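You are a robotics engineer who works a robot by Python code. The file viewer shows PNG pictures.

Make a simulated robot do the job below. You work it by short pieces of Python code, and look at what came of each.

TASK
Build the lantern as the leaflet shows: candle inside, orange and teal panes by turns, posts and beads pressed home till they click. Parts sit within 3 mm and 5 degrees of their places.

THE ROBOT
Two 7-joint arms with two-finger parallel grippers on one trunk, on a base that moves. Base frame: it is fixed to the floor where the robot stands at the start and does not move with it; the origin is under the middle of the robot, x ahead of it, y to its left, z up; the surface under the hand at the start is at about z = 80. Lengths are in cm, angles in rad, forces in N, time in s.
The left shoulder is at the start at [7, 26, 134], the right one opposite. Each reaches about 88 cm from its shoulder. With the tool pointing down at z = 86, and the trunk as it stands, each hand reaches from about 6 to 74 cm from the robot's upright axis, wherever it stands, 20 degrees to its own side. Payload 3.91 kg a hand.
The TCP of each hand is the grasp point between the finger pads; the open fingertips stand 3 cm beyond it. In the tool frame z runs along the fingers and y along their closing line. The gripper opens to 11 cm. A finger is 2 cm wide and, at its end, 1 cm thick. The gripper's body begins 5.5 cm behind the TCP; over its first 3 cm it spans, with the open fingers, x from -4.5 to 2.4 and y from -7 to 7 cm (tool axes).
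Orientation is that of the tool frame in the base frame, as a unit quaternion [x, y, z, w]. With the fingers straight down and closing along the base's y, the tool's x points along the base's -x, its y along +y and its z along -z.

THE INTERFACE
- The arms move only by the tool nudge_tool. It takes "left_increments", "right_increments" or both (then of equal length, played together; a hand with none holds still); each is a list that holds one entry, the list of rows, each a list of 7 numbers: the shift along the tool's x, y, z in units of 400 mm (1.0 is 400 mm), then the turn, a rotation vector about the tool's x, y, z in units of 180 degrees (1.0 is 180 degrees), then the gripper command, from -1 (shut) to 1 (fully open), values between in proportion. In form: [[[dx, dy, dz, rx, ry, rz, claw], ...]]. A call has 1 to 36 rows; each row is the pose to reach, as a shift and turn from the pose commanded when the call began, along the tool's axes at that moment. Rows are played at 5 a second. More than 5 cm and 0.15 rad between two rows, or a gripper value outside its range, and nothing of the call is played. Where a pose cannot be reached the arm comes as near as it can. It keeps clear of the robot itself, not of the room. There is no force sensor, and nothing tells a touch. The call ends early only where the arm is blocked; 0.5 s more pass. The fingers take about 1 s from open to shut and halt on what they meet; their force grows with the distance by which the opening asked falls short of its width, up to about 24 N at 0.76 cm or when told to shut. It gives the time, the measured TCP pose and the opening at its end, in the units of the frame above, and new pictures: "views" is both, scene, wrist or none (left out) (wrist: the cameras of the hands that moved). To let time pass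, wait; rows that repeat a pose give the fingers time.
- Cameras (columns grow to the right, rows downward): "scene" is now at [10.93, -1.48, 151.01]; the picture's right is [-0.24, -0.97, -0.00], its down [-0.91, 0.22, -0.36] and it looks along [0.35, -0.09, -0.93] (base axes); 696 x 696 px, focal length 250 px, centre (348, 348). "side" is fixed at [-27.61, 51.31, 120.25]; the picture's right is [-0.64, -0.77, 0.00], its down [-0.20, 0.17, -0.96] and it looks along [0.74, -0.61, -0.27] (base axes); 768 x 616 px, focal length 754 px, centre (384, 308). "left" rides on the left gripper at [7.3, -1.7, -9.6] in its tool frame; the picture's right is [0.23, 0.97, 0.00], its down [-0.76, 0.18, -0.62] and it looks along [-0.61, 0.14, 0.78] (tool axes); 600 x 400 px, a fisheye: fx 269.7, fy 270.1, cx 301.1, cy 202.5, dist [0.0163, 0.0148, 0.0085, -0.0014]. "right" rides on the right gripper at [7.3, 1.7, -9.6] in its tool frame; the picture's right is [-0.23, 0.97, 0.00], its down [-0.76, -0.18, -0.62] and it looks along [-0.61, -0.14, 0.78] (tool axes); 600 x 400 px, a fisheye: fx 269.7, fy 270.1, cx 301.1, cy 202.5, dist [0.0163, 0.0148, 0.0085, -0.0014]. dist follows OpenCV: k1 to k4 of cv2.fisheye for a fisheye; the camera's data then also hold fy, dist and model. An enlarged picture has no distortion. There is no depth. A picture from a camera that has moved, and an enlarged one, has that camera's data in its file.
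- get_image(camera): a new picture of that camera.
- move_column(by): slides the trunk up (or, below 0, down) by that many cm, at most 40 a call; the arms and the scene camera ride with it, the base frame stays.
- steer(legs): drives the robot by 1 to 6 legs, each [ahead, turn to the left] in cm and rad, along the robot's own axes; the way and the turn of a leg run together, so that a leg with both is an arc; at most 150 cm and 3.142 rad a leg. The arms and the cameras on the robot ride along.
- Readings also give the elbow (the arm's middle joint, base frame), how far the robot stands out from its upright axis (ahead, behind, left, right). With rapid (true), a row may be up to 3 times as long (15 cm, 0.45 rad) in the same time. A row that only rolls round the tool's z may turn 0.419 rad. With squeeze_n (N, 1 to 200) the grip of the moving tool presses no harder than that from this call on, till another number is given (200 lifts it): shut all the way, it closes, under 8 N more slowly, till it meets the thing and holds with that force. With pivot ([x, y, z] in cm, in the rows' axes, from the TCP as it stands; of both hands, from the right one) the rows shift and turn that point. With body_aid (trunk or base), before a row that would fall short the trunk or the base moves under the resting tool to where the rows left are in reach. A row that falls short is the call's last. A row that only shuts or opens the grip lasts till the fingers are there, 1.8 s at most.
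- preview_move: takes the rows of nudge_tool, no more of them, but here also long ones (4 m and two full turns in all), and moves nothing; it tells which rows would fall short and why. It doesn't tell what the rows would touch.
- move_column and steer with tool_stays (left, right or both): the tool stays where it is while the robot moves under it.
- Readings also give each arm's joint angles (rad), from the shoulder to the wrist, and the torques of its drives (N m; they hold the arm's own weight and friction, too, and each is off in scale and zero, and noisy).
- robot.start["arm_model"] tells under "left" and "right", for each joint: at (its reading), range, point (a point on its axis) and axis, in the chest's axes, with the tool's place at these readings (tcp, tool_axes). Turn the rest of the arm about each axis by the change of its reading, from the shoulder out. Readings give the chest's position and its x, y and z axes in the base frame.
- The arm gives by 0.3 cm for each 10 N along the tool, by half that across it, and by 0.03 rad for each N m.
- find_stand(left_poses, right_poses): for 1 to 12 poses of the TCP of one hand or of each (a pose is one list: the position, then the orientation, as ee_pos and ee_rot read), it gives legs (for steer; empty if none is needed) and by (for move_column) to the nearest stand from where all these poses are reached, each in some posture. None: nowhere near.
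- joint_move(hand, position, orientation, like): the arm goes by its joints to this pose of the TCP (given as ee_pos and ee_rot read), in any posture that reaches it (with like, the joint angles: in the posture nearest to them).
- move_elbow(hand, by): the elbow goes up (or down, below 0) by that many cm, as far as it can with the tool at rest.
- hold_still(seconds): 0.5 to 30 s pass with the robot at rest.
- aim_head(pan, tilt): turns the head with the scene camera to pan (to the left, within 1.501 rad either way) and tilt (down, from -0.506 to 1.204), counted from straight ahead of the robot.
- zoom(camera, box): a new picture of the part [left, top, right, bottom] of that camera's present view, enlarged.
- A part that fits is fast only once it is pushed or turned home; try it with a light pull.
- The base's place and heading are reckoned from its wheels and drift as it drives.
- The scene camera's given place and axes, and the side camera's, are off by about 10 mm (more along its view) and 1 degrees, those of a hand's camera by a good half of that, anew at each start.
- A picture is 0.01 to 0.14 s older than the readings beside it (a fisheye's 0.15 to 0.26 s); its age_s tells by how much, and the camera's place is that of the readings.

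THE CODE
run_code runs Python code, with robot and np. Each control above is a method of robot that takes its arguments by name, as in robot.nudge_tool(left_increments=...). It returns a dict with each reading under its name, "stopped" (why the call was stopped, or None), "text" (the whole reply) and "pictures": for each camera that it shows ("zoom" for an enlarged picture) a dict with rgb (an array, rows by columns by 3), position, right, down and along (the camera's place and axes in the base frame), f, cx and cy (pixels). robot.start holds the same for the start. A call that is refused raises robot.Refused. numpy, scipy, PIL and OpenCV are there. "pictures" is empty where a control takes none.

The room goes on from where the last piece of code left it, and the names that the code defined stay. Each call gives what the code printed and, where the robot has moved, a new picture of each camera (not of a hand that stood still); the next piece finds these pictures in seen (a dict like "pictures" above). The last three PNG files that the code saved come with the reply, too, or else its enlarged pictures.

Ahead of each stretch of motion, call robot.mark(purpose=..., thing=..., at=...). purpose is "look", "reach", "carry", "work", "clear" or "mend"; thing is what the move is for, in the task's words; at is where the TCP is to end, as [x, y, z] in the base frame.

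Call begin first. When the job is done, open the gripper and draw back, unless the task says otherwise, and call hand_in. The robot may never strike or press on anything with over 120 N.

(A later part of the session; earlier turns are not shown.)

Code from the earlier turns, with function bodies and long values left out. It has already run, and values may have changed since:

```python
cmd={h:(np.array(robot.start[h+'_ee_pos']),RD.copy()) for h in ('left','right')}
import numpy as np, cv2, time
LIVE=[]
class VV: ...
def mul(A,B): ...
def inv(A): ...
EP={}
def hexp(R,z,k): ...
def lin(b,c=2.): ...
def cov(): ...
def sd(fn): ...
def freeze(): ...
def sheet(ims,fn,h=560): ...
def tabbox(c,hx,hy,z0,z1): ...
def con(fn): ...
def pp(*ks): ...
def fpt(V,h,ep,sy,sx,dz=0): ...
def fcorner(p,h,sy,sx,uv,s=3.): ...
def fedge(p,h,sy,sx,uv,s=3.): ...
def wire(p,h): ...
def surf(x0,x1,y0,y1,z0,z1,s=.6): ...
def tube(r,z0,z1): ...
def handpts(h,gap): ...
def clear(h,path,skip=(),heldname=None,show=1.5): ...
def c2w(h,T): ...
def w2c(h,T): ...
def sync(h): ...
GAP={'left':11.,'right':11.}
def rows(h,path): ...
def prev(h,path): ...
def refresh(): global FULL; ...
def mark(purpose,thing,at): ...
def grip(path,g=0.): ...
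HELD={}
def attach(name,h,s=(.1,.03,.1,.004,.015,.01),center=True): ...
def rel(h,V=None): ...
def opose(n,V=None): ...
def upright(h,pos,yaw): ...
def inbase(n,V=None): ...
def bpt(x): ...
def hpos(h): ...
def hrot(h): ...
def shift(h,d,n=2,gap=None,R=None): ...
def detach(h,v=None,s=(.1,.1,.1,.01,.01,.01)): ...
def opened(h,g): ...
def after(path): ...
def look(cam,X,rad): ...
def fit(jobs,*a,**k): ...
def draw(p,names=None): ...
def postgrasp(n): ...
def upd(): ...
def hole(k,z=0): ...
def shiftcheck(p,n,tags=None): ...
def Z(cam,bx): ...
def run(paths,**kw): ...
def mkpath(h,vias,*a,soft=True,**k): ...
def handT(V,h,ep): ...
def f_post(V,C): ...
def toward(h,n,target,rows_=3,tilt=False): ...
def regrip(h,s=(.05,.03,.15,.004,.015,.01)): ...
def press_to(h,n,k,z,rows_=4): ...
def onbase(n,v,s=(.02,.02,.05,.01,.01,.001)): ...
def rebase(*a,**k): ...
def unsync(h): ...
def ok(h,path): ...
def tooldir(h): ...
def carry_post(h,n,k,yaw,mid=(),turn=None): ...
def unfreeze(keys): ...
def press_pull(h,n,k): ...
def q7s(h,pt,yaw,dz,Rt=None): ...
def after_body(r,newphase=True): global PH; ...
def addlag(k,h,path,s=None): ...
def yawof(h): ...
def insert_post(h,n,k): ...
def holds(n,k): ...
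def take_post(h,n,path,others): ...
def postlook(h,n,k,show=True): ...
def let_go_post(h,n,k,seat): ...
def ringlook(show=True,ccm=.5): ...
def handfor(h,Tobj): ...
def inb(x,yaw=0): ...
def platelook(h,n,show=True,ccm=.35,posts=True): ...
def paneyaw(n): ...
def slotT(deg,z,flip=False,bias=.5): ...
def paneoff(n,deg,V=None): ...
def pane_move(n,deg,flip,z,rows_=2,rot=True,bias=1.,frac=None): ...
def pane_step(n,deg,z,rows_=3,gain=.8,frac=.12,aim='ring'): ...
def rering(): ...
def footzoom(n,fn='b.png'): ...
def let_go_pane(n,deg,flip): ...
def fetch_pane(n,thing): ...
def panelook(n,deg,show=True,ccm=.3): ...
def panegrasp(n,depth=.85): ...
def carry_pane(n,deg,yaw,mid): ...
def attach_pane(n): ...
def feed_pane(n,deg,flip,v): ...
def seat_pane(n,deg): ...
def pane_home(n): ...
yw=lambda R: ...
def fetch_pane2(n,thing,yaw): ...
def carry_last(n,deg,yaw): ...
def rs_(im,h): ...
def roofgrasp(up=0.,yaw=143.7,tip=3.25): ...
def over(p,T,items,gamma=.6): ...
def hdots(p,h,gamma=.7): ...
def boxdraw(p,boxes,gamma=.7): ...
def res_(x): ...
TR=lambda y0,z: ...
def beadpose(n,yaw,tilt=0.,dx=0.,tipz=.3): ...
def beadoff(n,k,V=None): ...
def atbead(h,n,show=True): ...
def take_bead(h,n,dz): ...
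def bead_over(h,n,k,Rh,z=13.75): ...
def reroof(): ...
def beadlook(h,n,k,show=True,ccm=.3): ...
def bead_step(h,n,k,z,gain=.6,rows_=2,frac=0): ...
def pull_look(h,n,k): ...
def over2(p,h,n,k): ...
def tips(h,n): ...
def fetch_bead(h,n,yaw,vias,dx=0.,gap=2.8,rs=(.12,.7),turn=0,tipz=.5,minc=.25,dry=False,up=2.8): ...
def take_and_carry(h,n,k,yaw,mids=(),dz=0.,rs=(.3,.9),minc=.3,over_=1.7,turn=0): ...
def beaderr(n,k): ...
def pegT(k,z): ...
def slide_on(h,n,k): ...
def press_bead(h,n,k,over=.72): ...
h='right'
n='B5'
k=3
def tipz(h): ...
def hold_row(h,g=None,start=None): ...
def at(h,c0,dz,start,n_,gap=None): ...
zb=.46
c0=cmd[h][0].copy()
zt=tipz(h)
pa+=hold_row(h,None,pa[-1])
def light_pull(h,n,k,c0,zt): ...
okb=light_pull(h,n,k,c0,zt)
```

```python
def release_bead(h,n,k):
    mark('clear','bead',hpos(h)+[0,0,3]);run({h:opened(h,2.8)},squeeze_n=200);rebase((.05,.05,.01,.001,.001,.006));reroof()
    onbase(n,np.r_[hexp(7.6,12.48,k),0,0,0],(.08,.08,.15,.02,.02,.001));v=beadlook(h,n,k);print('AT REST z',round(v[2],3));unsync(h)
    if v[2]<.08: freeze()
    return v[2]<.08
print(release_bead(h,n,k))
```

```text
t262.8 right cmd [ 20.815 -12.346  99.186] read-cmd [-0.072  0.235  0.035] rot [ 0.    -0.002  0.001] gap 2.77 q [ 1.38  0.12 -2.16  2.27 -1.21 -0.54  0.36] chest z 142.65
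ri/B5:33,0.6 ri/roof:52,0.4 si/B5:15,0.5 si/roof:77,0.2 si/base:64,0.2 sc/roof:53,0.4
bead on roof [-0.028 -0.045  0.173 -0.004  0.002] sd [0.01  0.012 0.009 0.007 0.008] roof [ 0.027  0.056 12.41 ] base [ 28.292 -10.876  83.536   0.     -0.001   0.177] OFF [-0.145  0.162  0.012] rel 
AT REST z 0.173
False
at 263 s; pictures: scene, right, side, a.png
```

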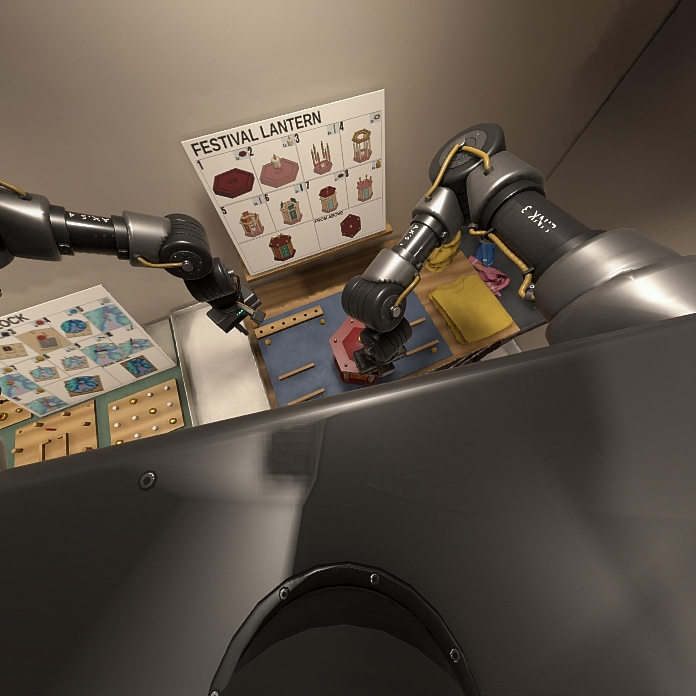

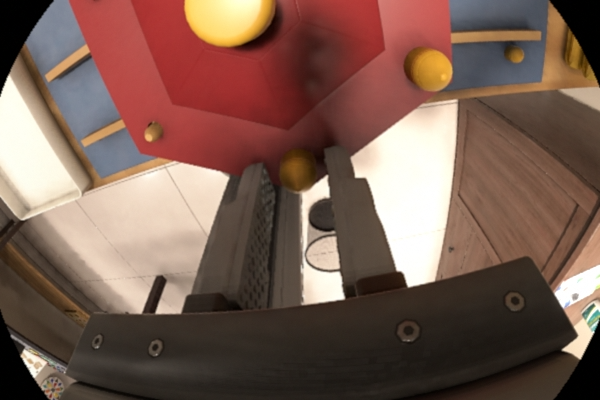

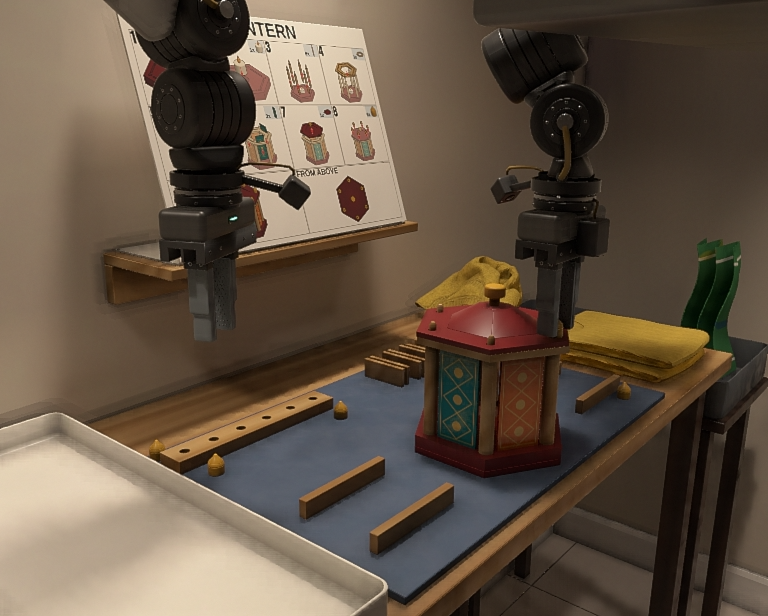

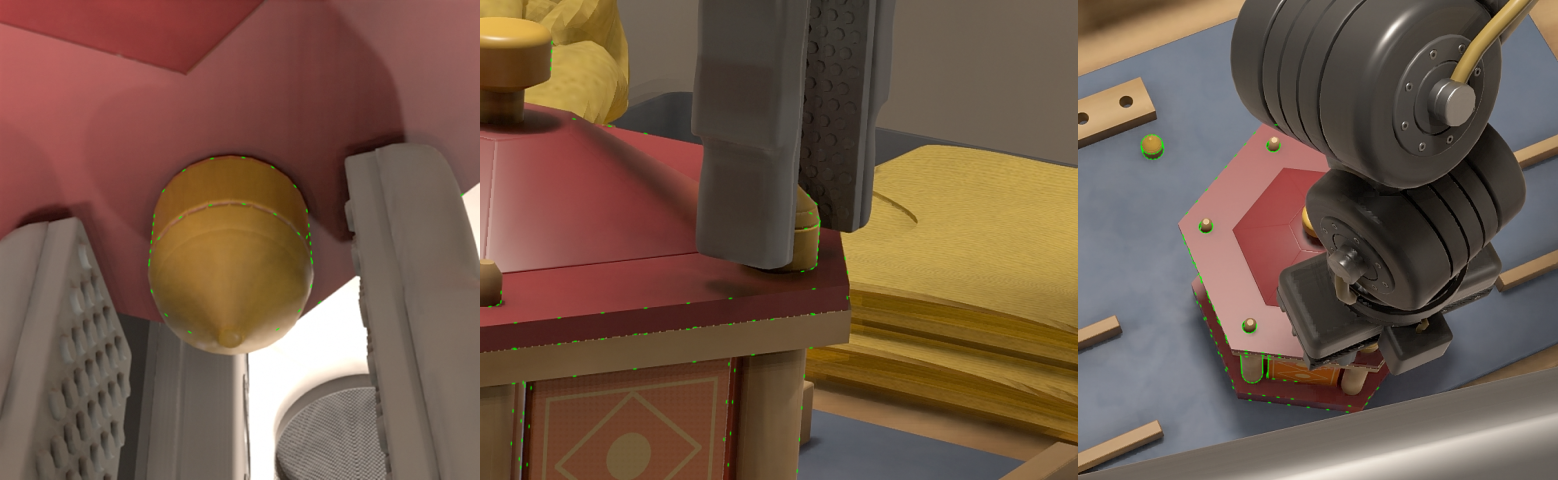

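```python
LIVE[:]=[];c0=cmd[h][0].copy();zt=tipz(h);print(zt,mul(inv(handT(VV(),h,max(EP))),opose(n))[1]);mark('mend','bead',hpos(h)+[0,0,2.7-zt])
pa=hold_row(h,0.);pa+=at(h,c0,.95,pa[-1],2);pa+=at(h,c0,-.03,pa[-1],3);pa+=hold_row(h,2.4,pa[-1]);pa+=at(h,c0,2.7-zt,pa[-1],2)
run({h:pa},squeeze_n=200);reroof();onbase(n,np.r_[hexp(7.6,12.56,k),0,0,0],(.08,.08,.15,.02,.02,.001))
v=beadlook(h,n,k,False);assert v[2]<.3
def tip_press(h,n,k,over=.9):
    freeze();c0=cmd[h][0].copy();zt=tipz(h);mark('work','bead',hpos(h)+[0,0,2.2-zt])
    pa=hold_row(h,0.);pa+=at(h,c0,2.2-over-zt,pa[-1],3);pa+=hold_row(h,None,pa[-1]);pa+=at(h,c0,2.65-zt,pa[-1],2);pa[-1]=(pa[-1][0],pa[-1][1],2.4)
    run({h:pa},squeeze_n=200);reroof();onbase(n,np.r_[hexp(7.6,12.46,k),0,0,0],(.08,.08,.15,.02,.02,.001))
    v=beadlook(h,n,k);print('AFTER PRESS z',round(v[2],3),'tips over roof',round(tipz(h),3),'in hand',mul(inv(handT(VV(),h,max(EP))),opose(n))[1]);return v[2]<.08
print(tip_press(h,n,k))
```

```text
0.7296849578076916 [0.134 0.038 3.083]
t265.7 right cmd [ 20.815 -12.346 101.156] read-cmd [ 0.022  0.324 -0.135] rot [ 0.    -0.002  0.002] gap 2.4 q [ 1.42  0.1  -2.15  2.31 -1.21 -0.51  0.41] chest z 143.02
ri/B5:34,0.6 ri/roof:52,0.4 si/B5:33,0.8 si/roof:92,0.3 si/base:65,0.2 sc/roof:52,0.6
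bead on roof [-0.021 -0.048  0.164  0.011 -0.004] sd [0.009 0.012 0.009 0.008 0.007] roof [ 0.023  0.054 12.411] base [ 28.292 -10.877  83.536   0.     -0.001   0.177] OFF [-0.027  0.282 -0.117] rel 
t268.2 right cmd [ 20.815 -12.346 101.235] read-cmd [0.024 0.08  0.006] rot [ 0.    -0.     0.003] gap 2.4 q [ 1.42  0.11 -2.15  2.32 -1.21 -0.51  0.4 ] chest z 142.99
ri/B5:33,0.7 ri/roof:53,0.4 si/B5:34,0.5 si/roof:86,0.2 si/base:63,0.2 sc/roof:54,0.4
bead on roof [-0.019 -0.074  0.044 -0.001  0.003] sd [0.009 0.012 0.008 0.007 0.007] roof [ 0.027  0.054 12.409] base [ 28.292 -10.877  83.535   0.     -0.001   0.177] OFF [-0.061  0.059  0.023] rel 
AFTER PRESS z 0.044 tips over roof 2.791 in hand [ 0.095 -0.03   5.274]
True
at 268 s; pictures: scene, right, side, a.png
```

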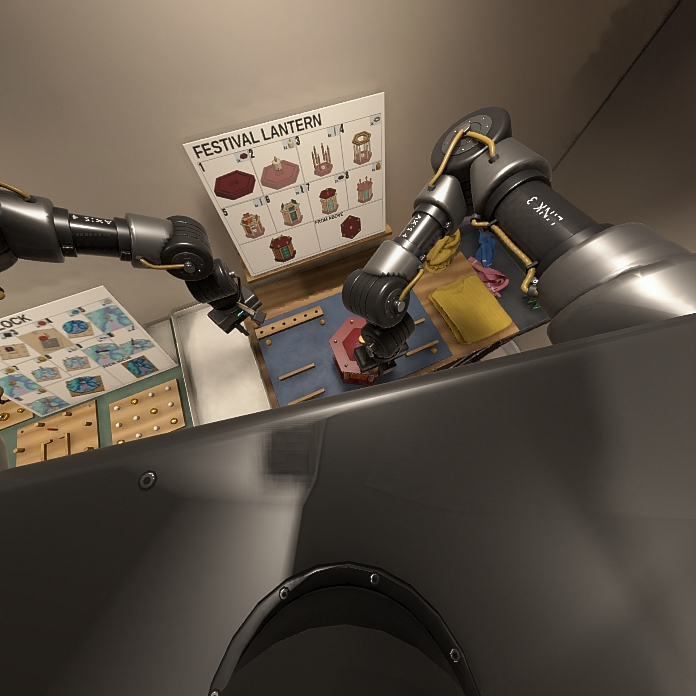

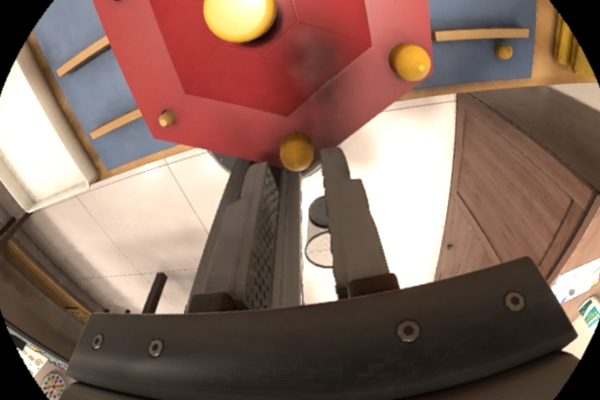

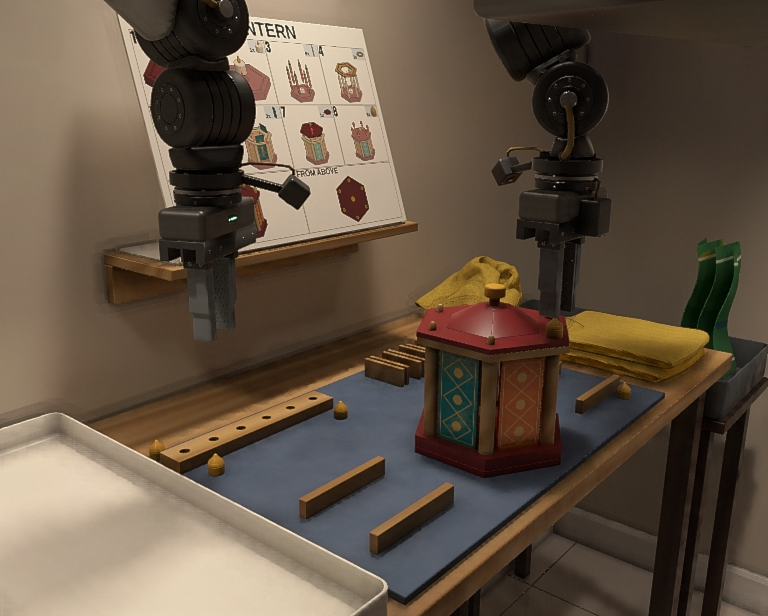

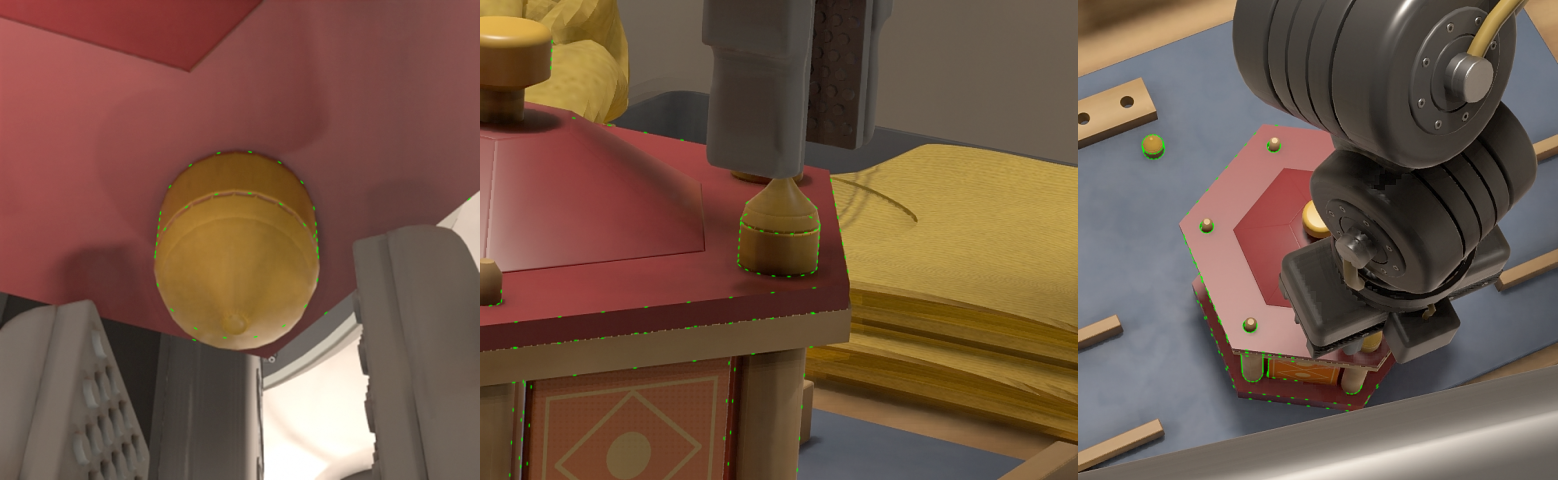

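```python
def light_pull(h,n,k):
    freeze();c0=cmd[h][0].copy();zt=tipz(h);R,p=mul(inv(handT(VV(),h,max(EP))),opose(n));c0=c0+.5*p[1]*cmd[h][1][:,1]
    pa=at(h,c0,.3-zt,None,3);pa+=hold_row(h,0.,pa[-1]);pa+=at(h,c0,.7-zt,pa[-1],3)
    mark('work','bead',hpos(h)+[0,0,.7-zt]);run({h:pa},squeeze_n=1);rebase((.05,.05,.02,.002,.002,.006));reroof()
    onbase(n,np.r_[hexp(7.6,12.5,k),0,0,0],(.08,.08,.25,.02,.02,.001));unsync(h)
    beadlook(h,n,k,False,ccm=.45);LIVE[:]=[];v=beadlook(h,n,k);print('UNDER PULL z',round(v[2],3),'tips over roof',round(tipz(h),3));LIVE[:]=[];unsync(h)
    return v[2]<.11
def release_bead(h,n,k):
    mark('clear','bead',hpos(h)+[0,0,3]);run({h:opened(h,2.8)},squeeze_n=1);rebase((.05,.05,.01,.001,.001,.006));reroof()
    onbase(n,np.r_[hexp(7.6,12.48,k),0,0,0],(.08,.08,.15,.02,.02,.001));v=beadlook(h,n,k);print('AT REST z',round(v[2],3));unsync(h)
    if v[2]<.08: freeze()
    return v[2]<.08
if light_pull(h,n,k): print(release_bead(h,n,k))
```

```text
t270.9 right cmd [ 20.812 -12.332  99.144] read-cmd [ 0.064  0.048 -0.002] rot [-0.    -0.002  0.003] gap 1.74 q [ 1.36  0.12 -2.17  2.26 -1.2  -0.54  0.34] chest z 143.0
ri/B5:19,0.5 ri/roof:51,0.6 si/B5:11,0.4 si/roof:79,0.2 si/base:64,0.1 sc/roof:53,0.4
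bead on roof [-0.058 -0.107  0.271 -0.007  0.004] sd [0.01  0.014 0.01  0.007 0.01 ] roof [ 0.024  0.052 12.41 ] base [ 28.284 -10.88   83.535   0.     -0.      0.178] OFF [-0.058  0.063 -0.029] rel 
ri/B5:20,0.5 ri/roof:50,0.5 si/B5:11,0.5 si/roof:80,0.3 si/base:64,0.2 sc/roof:54,0.4
bead on roof [-0.058 -0.097  0.27  -0.006 -0.001] sd [0.01  0.014 0.01  0.007 0.01 ] roof [ 0.023  0.048 12.41 ] base [ 28.289 -10.883  83.536  -0.     -0.001   0.177] OFF [-0.061  0.07  -0.031] rel 
UNDER PULL z 0.27 tips over roof 0.643
at 271 s; pictures: scene, right, side, a.png
```

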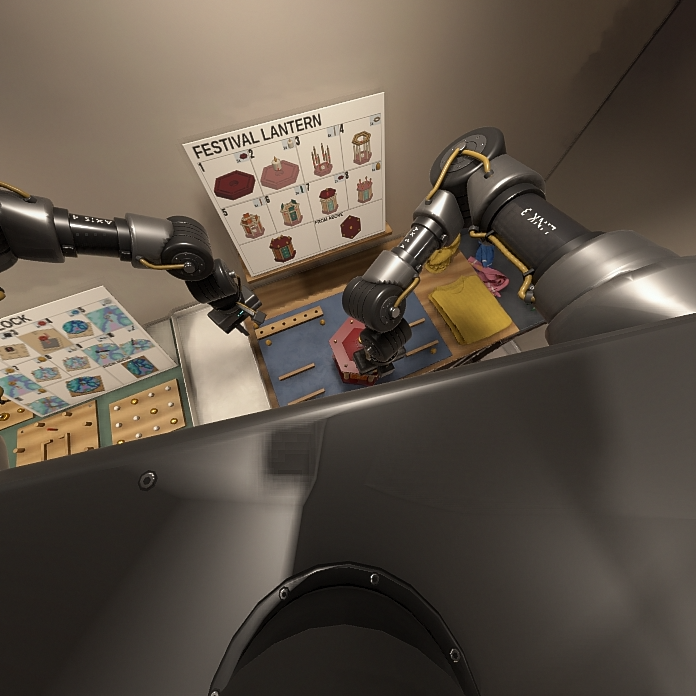

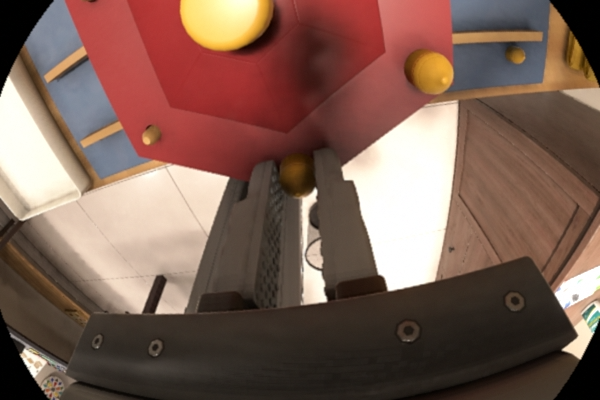

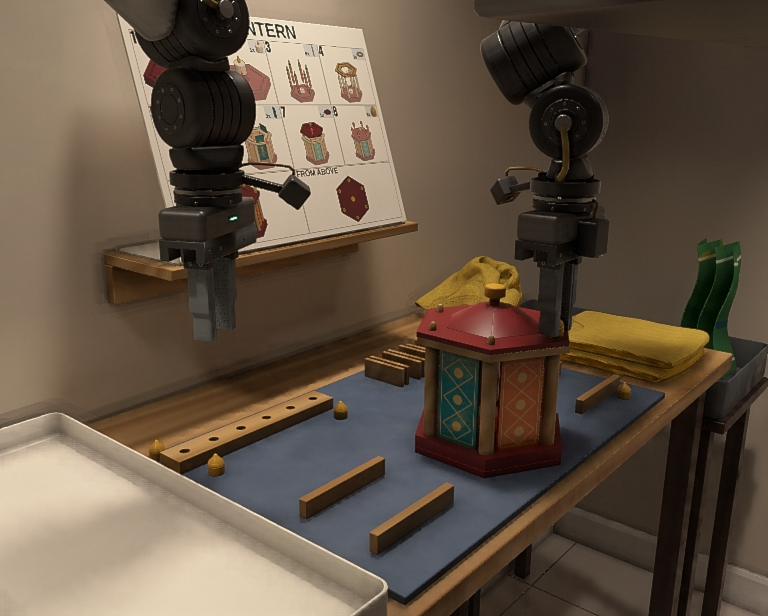

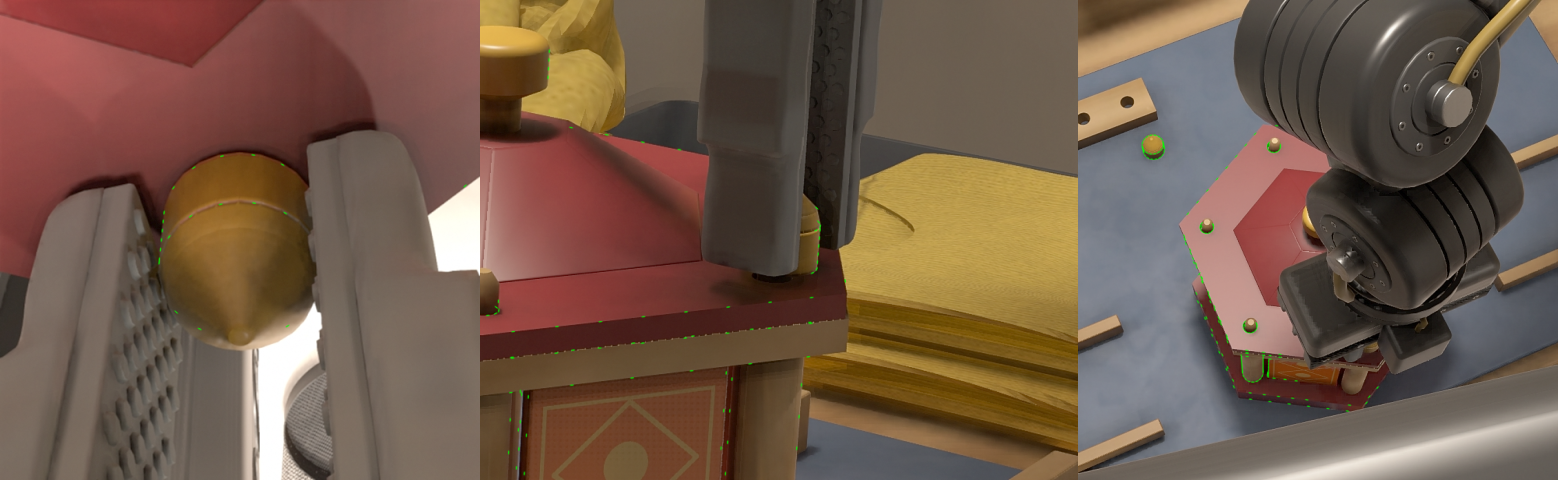

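```python
LIVE[:]=[];c0=cmd[h][0].copy();zt=tipz(h);zb=.27;mark('mend','bead',hpos(h)+[0,0,2.7-zt])
pa=at(h,c0,.85,None,2);pa+=at(h,c0,.15-zb,pa[-1],3);pa+=hold_row(h,2.4,pa[-1]);pa+=at(h,c0,2.7-zt,pa[-1],2)
run({h:pa},squeeze_n=200);reroof();onbase(n,np.r_[hexp(7.6,12.56,k),0,0,0],(.08,.08,.15,.02,.02,.001))
v=beadlook(h,n,k,False);assert v[2]<.3
freeze();c0=cmd[h][0].copy();zt=tipz(h);print('zt',zt);mark('work','bead',hpos(h)+[0,0,2.2-zt])
pa=hold_row(h,0.);pa+=at(h,c0,2.1-zt,pa[-1],2);pa+=hold_row(h,None,pa[-1])
run({h:pa});reroof();onbase(n,np.r_[hexp(7.6,12.5,k),0,0,0],(.08,.08,.15,.02,.02,.001))
v=beadlook(h,n,k);print('tips over roof',tipz(h));LIVE[:]=[]
```

```text
t273.1 right cmd [ 20.812 -12.332 101.201] read-cmd [-0.115  0.121 -0.187] rot [ 0.001 -0.001  0.004] gap 2.41 q [ 1.41  0.11 -2.14  2.31 -1.22 -0.51  0.4 ] chest z 143.0
ri/B5:35,0.5 ri/roof:51,0.4 si/B5:32,0.6 si/roof:92,0.2 si/base:64,0.1 sc/roof:54,0.4
bead on roof [-0.018 -0.08   0.168  0.013 -0.008] sd [0.009 0.012 0.009 0.008 0.008] roof [ 0.024  0.048 12.409] base [ 28.284 -10.88   83.532   0.     -0.      0.178] OFF [-0.169  0.114 -0.171] rel 
zt 2.567739235623037
t274.5 right cmd [ 20.812 -12.332 100.733] read-cmd [ 0.059  0.162 -0.019] rot [ 0.001 -0.001  0.003] gap 0.0 q [ 1.4   0.12 -2.14  2.3  -1.22 -0.51  0.39] chest z 143.01
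ri/B5:11,0.3 ri/roof:53,0.4 si/B5:33,0.4 si/roof:86,0.2 si/base:64,0.1 sc/roof:53,0.5
bead on roof [-0.013 -0.078  0.038  0.004  0.003] sd [0.009 0.012 0.009 0.006 0.009] roof [ 0.02   0.053 12.41 ] base [ 28.283 -10.877  83.534   0.     -0.      0.178] OFF [0.008 0.092 0.033] rel 
tips over roof 2.301815750753491
at 275 s; pictures: scene, right, side, a.png
```

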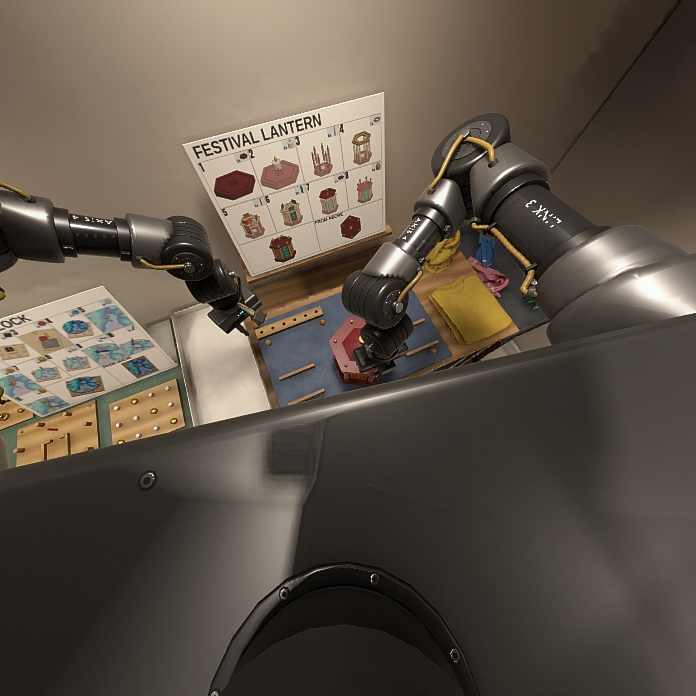

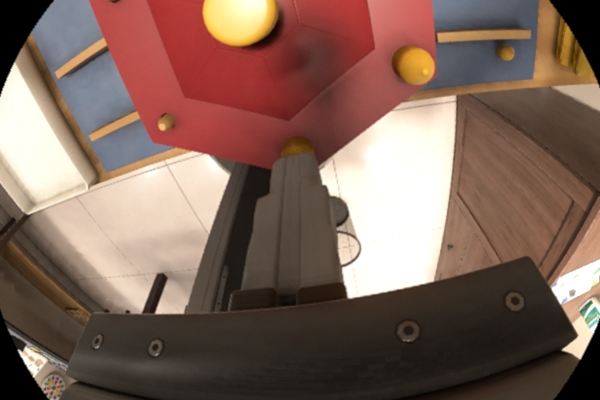

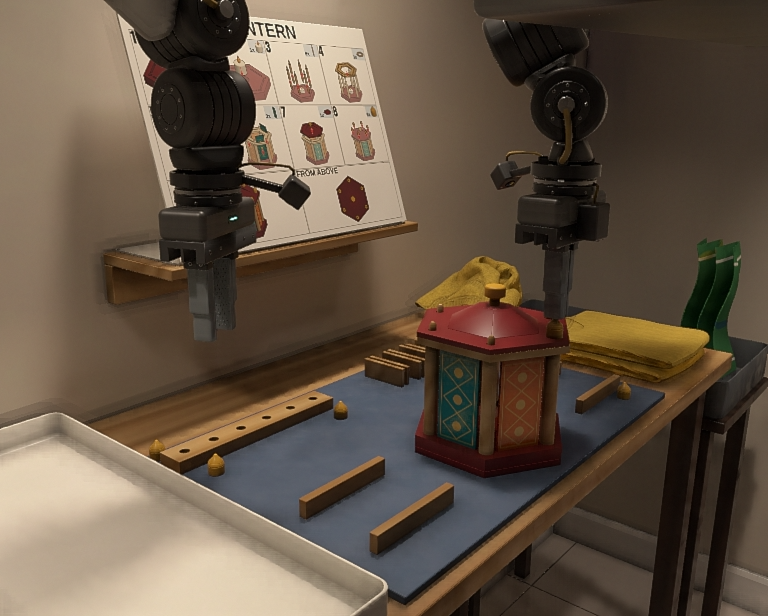

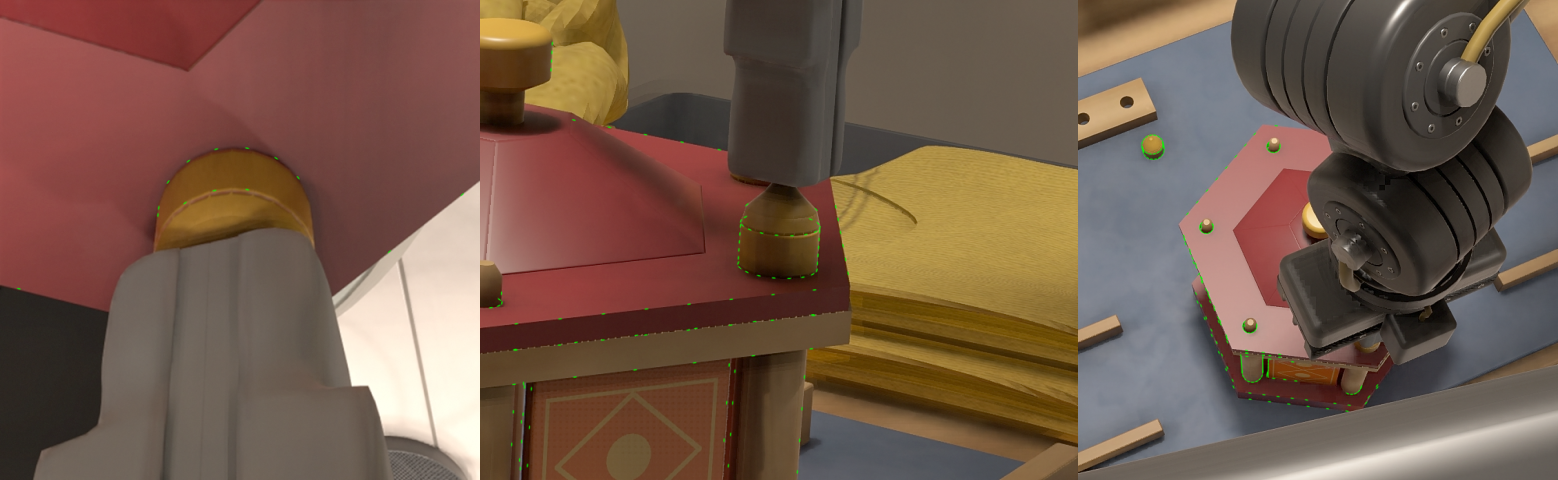

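```python
c0=cmd[h][0].copy();unsync(h)
pa=at(h,c0,-.7,None,2);pa+=hold_row(h,None,pa[-1]);pa+=at(h,c0,.4,pa[-1],2)
run({h:pa});unsync(h)
R1,g=beadpose('B6',190.7,0,0,.5);p0=hpos(h)
tz=fetch_bead('right','B6',190.7,[[20.3,-19,p0[2]+.8],[24.3,-33,p0[2]-3.5]],up=.9)
def restz(names,cams=('side','scene')):
    refresh();rc=opose('roof')[1];reroof();items=[(look('side',rc,10),'roof'),(look('side',bpt([0,0,0]),10.5),'base')];s1=look('scene',rc,10);items+=[(s1,'roof')];ims=[]
    for n,k in names:
        onbase(n,np.r_[hexp(7.6,12.49,k),0,0,0],(.05,.05,.15,.015,.015,.001));c=look('side',opose(n)[1]+[0,0,.8],3);items+=[(c,n),(s1,n)];ims.append(c)
    fit(items,ccm=.3,verbose=False)
    for n,k in names: v,e=sd(lambda V:beadoff(n,k,V));print(n,'k',k,v,'sd z',round(e[2],3))
    return ims,s1
ims,s1=restz([('B4',4),('B5',3)]);sheet([draw(c) for c in ims],'b.png',400)
```

```text
t275.9 right cmd [ 20.812 -12.332 101.133] read-cmd [-0.012  0.115 -0.126] rot [ 0.001 -0.001  0.003] gap 0.0 q [ 1.42  0.1  -2.15  2.32 -1.21 -0.51  0.41] chest z 142.79
16 [ 26.019 -35.507  84.363] {'mat': 0.5, 'B6': 0.52, 'bar1': 0.77}
t279.4 right cmd [ 26.06  -35.511  84.35 ] read-cmd [ 0.027  0.071 -0.125] rot [-0.002 -0.002 -0.001] gap 2.82 q [ 1.05  0.83 -2.13  1.76 -0.66 -0.5  -0.96] chest z 142.78
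ri/B6:30,0.9 si/B6:16,0.5
bead mid in hand [0.009 0.142 2.15 ] tip z 0.376 OFF [-0.076  0.135 -0.116] gap 2.82
B4 k 4 [-0.03  -0.062  0.054  0.     0.014] sd z 0.011
B5 k 3 [-0.029 -0.052  0.054 -0.001  0.005] sd z 0.01
at 279 s; pictures: scene, right, side, a.png, b.png
```

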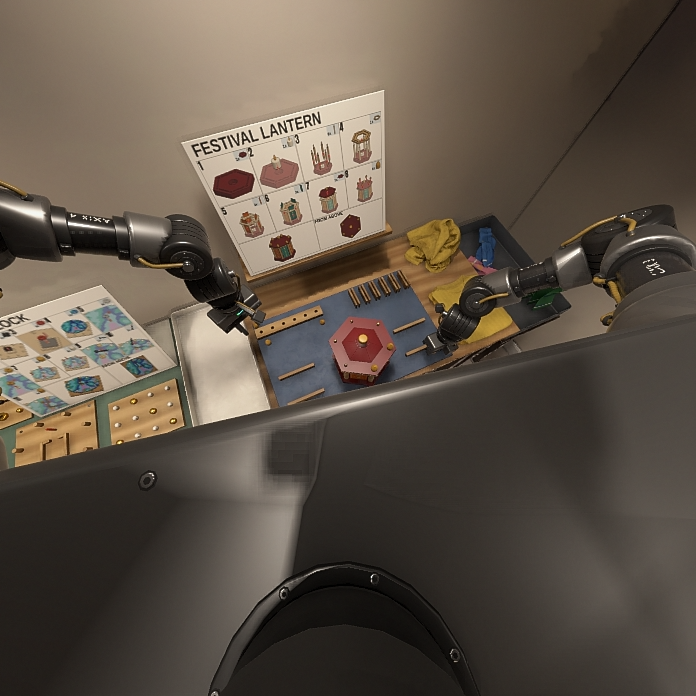

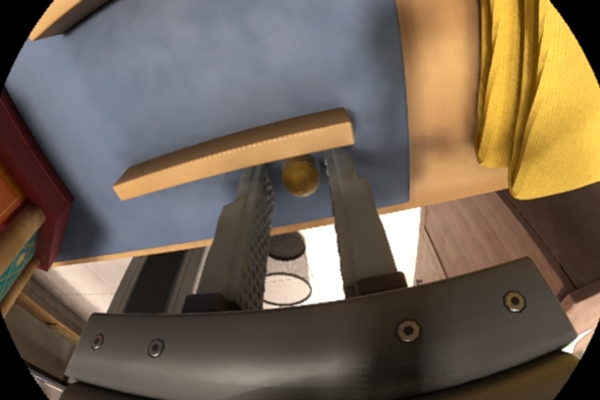

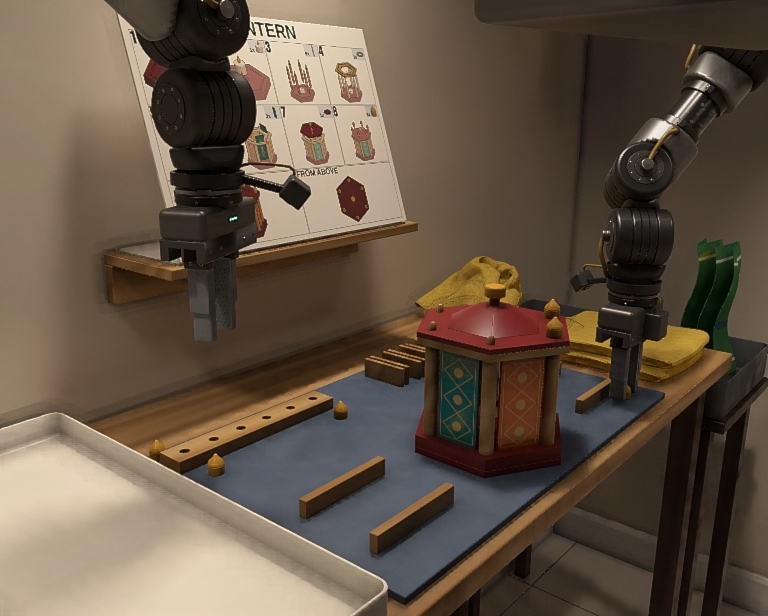

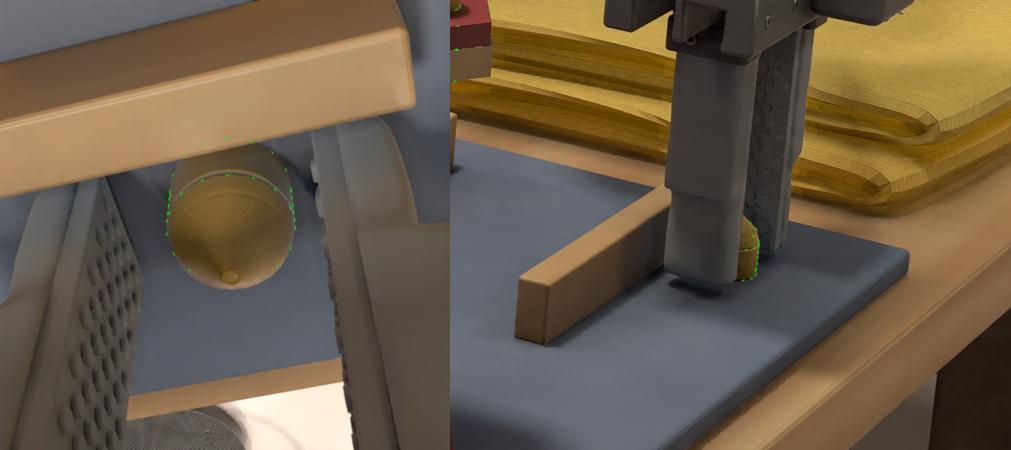

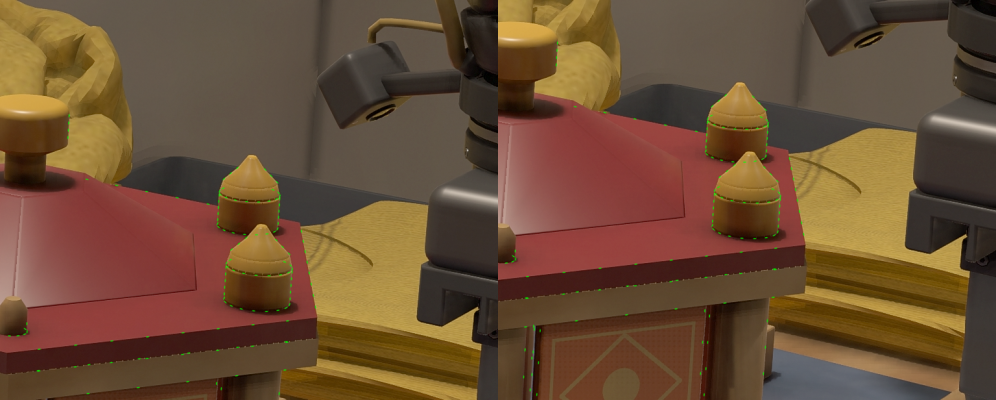

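```python
v=take_and_carry('right','B6',5,140.,[],dz=.14)
```

```text
t280.1 right cmd [ 26.06  -35.511  84.49 ] read-cmd [ 0.039 -0.    -0.067] rot [-0.002 -0.001 -0.002] gap 1.68 q [ 1.06  0.84 -2.13  1.77 -0.66 -0.5  -0.96] chest z 142.78
rel [-0.01   0.     3.108] [ 0.001 -0.    -1.   ]
17 [ 33.192 -16.7   100.336] {'*P4': 0.65, 'P4': 1.23, '*roof': 1.29} {'bar1': 0.77, 'mat': 1.15}
t283.9 right cmd [ 33.234 -16.704 100.323] read-cmd [-0.029  0.222 -0.175] rot [ 0.004 -0.005  0.001] gap 1.67 q [ 1.41  0.4  -1.98  2.   -1.19 -0.33  0.69] chest z 142.83
ri/B6:11,0.5 ri/roof:54,0.6 si/B6:4,0.6 si/roof:87,0.2 si/base:63,0.2 sc/roof:97,0.6 sc/B6:7,0.5
bead on roof [-0.063  0.16   1.232 -0.011  0.01 ] sd [0.013 0.015 0.011 0.006 0.007] roof [ 0.03   0.049 12.407] base [ 28.286 -10.883  83.529   0.001  -0.      0.178] OFF [-0.088  0.199 -0.113] rel [-0.032  0.022  3.041]
err [-0.033  0.21   1.232] tips 0.517
at 284 s; pictures: scene, right, side, a.png
```

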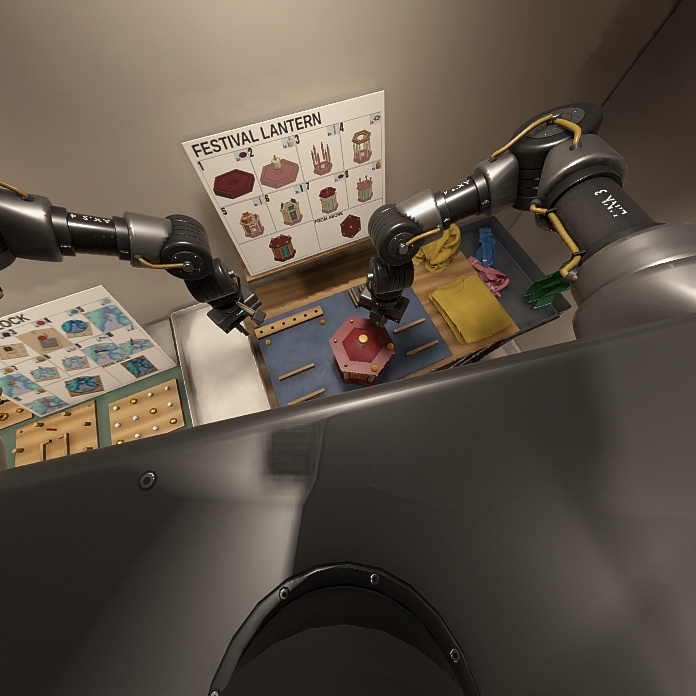

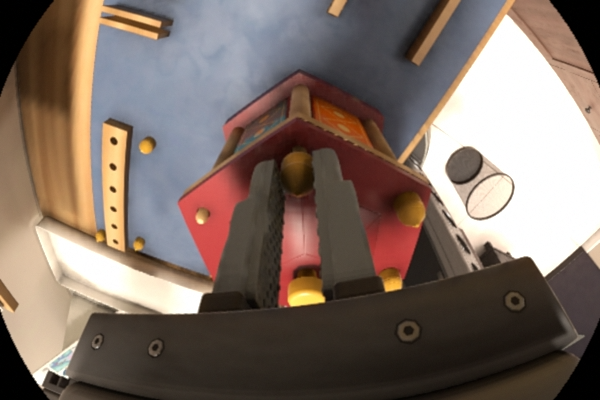

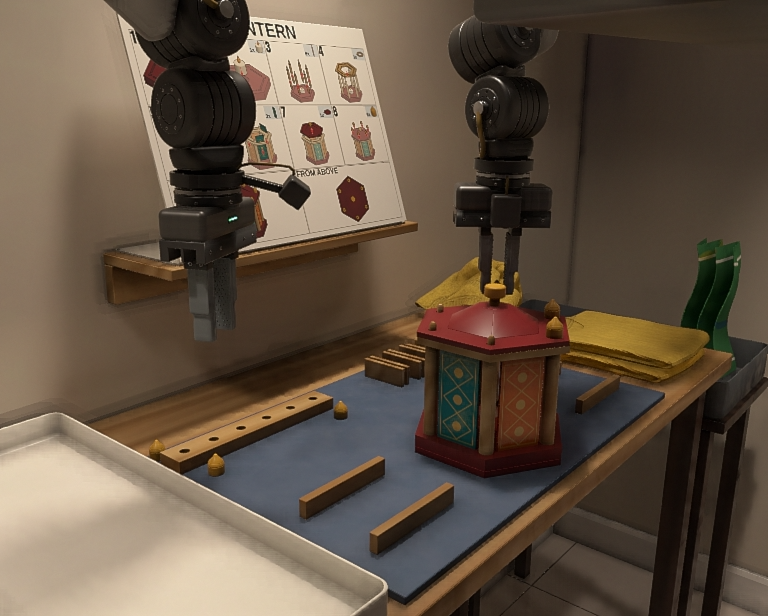

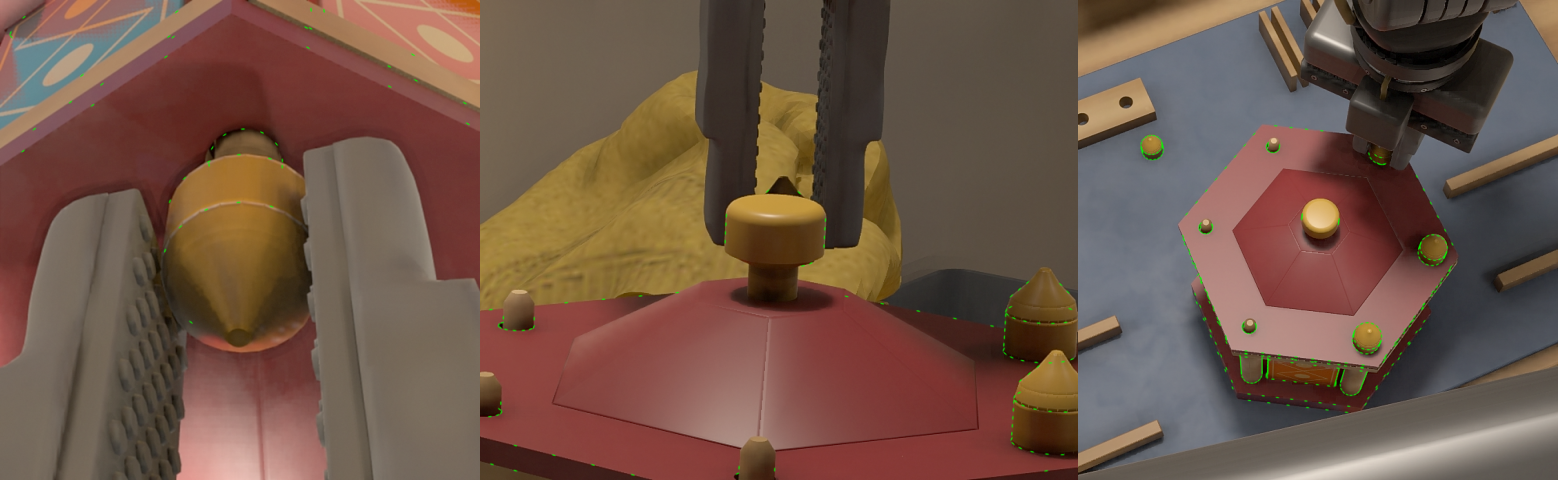

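```python
v=slide_on('right','B6',5)
```

```text
move [ 0.052 -0.15  -0.182]
t284.6 right cmd [ 33.286 -16.854 100.141] read-cmd [-0.036  0.102 -0.093] rot [ 0.004 -0.005 -0.001] gap 1.67 q [ 1.4   0.4  -1.98  1.99 -1.18 -0.34  0.68] chest z 142.83
ri/B6:11,0.5 ri/roof:51,0.6 si/roof:88,0.2 si/base:64,0.2 sc/roof:97,0.6 sc/B6:7,0.7
bead on roof [-0.065  0.022  1.073 -0.015  0.013] sd [0.012 0.018 0.03  0.005 0.006] roof [ 0.032  0.042 12.406] base [ 28.29  -10.888  83.527   0.     -0.      0.178] OFF [-0.115  0.203 -0.086] rel [-0.029  0.025  3.047]
err [-0.032  0.064  1.073]
move [ 0.026 -0.034 -0.753]
t285.5 right cmd [ 33.312 -16.888  99.388] read-cmd [ 0.002  0.092 -0.002] rot [ 0.004 -0.005  0.001] gap 1.67 q [ 1.39  0.41 -1.99  1.97 -1.17 -0.34  0.66] chest z 142.83
ri/B6:11,0.3 ri/roof:46,0.5 si/roof:87,0.2 si/base:64,0.2 sc/roof:93,0.5 sc/B6:7,0.8
bead on roof [ 0.021 -0.096  0.456 -0.017  0.017] sd [0.015 0.016 0.03  0.005 0.006] roof [ 0.038  0.04  12.408] base [ 28.291 -10.889  83.526   0.     -0.      0.177] OFF [-0.031  0.139  0.05 ] rel [-0.024  0.028  3.047]
err [ 0.059 -0.056  0.456] tips 0.523
at 286 s; pictures: scene, right, side, a.png
```

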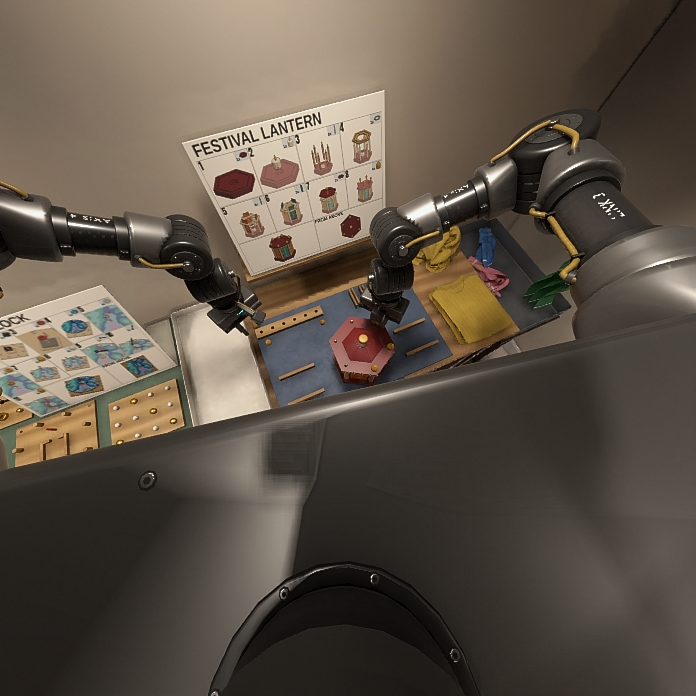

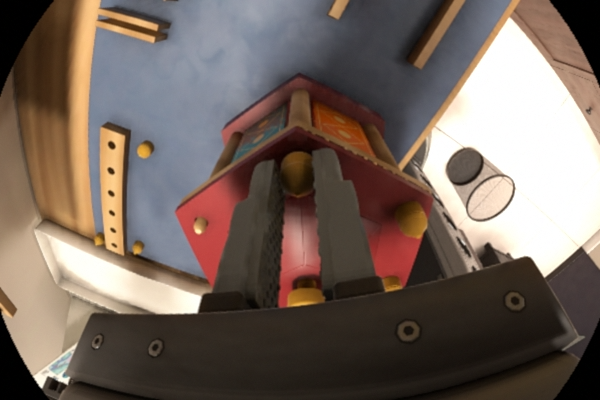

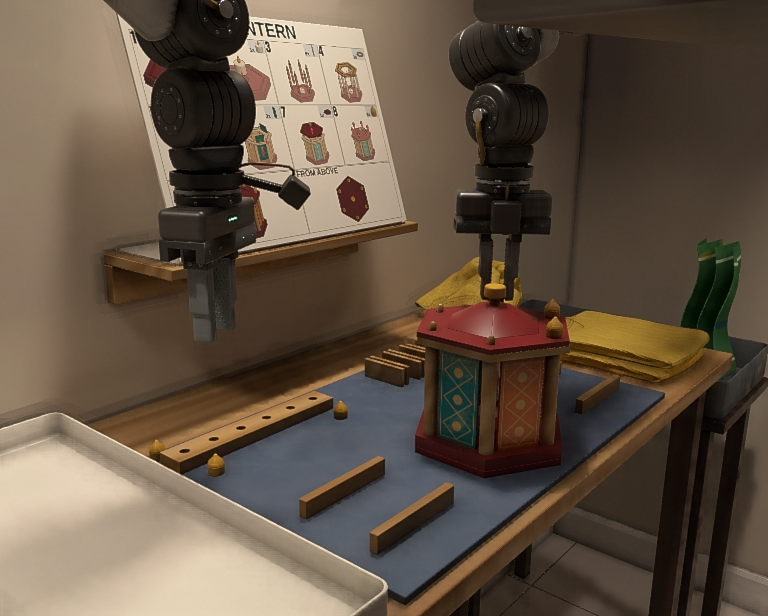

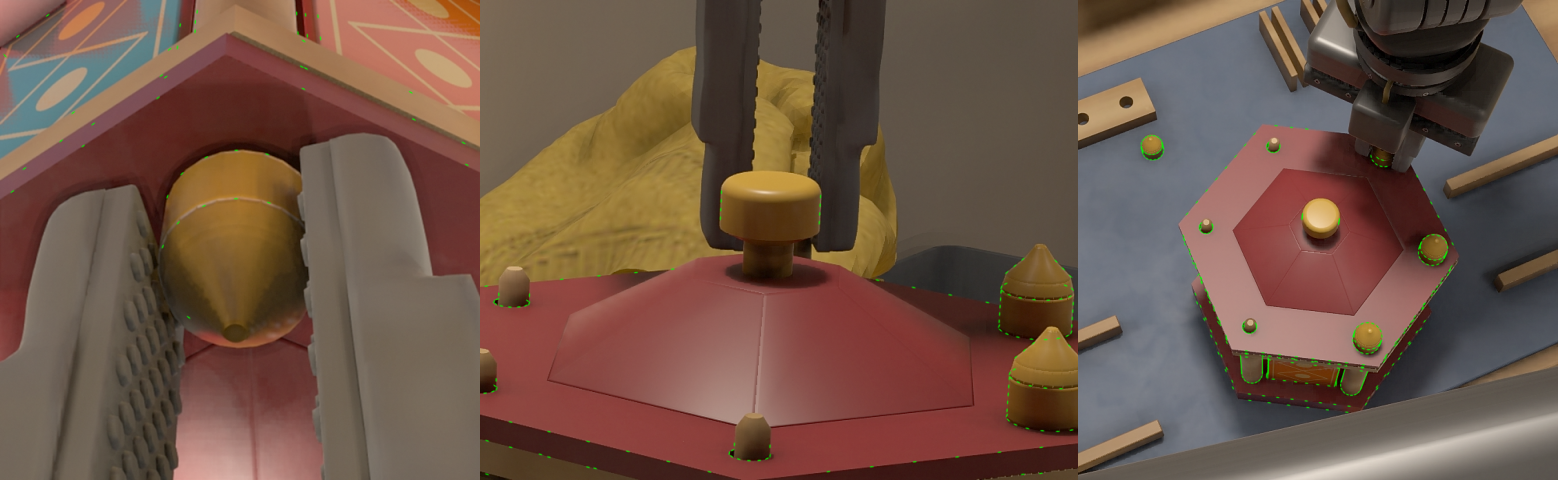

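```python
def press_release(h,n,k,over=.65):
    e=beaderr(n,k);assert e[2]<.6 and np.hypot(*e[:2])<.13,e
    freeze();d=opose('base')[0]@np.r_[-.3*e[:2],-e[2]];seat=hpos(h)+d;mark('work','bead',seat)
    pa=mkpath(h,[seat-[0,0,over]],n=3,soft=False);pa+=[pa[-1]];pa+=mkpath(h,[seat-[0,0,.4]],n=1,start=pa[-1],soft=False)
    run({h:pa},squeeze_n=200)
    mark('clear','bead',seat+[0,0,3]);run({h:opened(h,2.7)});HELD.pop(h);rebase((.05,.05,.01,.001,.001,.006));reroof()
    onbase(n,np.r_[hexp(7.6,12.49,k),0,0,0],(.04,.04,.15,.015,.015,.001));v=beadlook(h,n,k);print('AT REST z',round(v[2],3),'tips over roof',round(tipz(h),3));unsync(h)
    if v[2]<.1: freeze()
    return v[2]<.1
print(press_release('right','B6',5))
```

```text
t286.7 right cmd [ 33.292 -16.875  98.533] read-cmd [-0.07   0.151  0.115] rot [ 0.003 -0.006 -0.001] gap 1.66 q [ 1.38  0.4  -1.99  1.96 -1.16 -0.36  0.64] chest z 142.81
t287.5 right cmd [ 33.292 -16.875  98.533] read-cmd [ 0.058 -0.016 -0.025] rot [-0.005 -0.003  0.   ] gap 2.67 q [ 1.37  0.4  -1.99  1.95 -1.17 -0.35  0.65] chest z 142.82
ri/B6:32,0.3 ri/roof:37,0.8 si/B6:8,0.4 si/roof:88,0.2 si/base:63,0.2 sc/roof:91,0.5
bead on roof [-0.002 -0.075  0.1    0.004 -0.006] sd [0.012 0.013 0.013 0.008 0.009] roof [ 0.035  0.039 12.406] base [ 28.292 -10.895  83.527   0.     -0.      0.177] OFF [-0.078  0.079 -0.06 ] rel 
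AT REST z 0.1 tips over roof 0.014
True
at 288 s; pictures: scene, right, side, a.png
```

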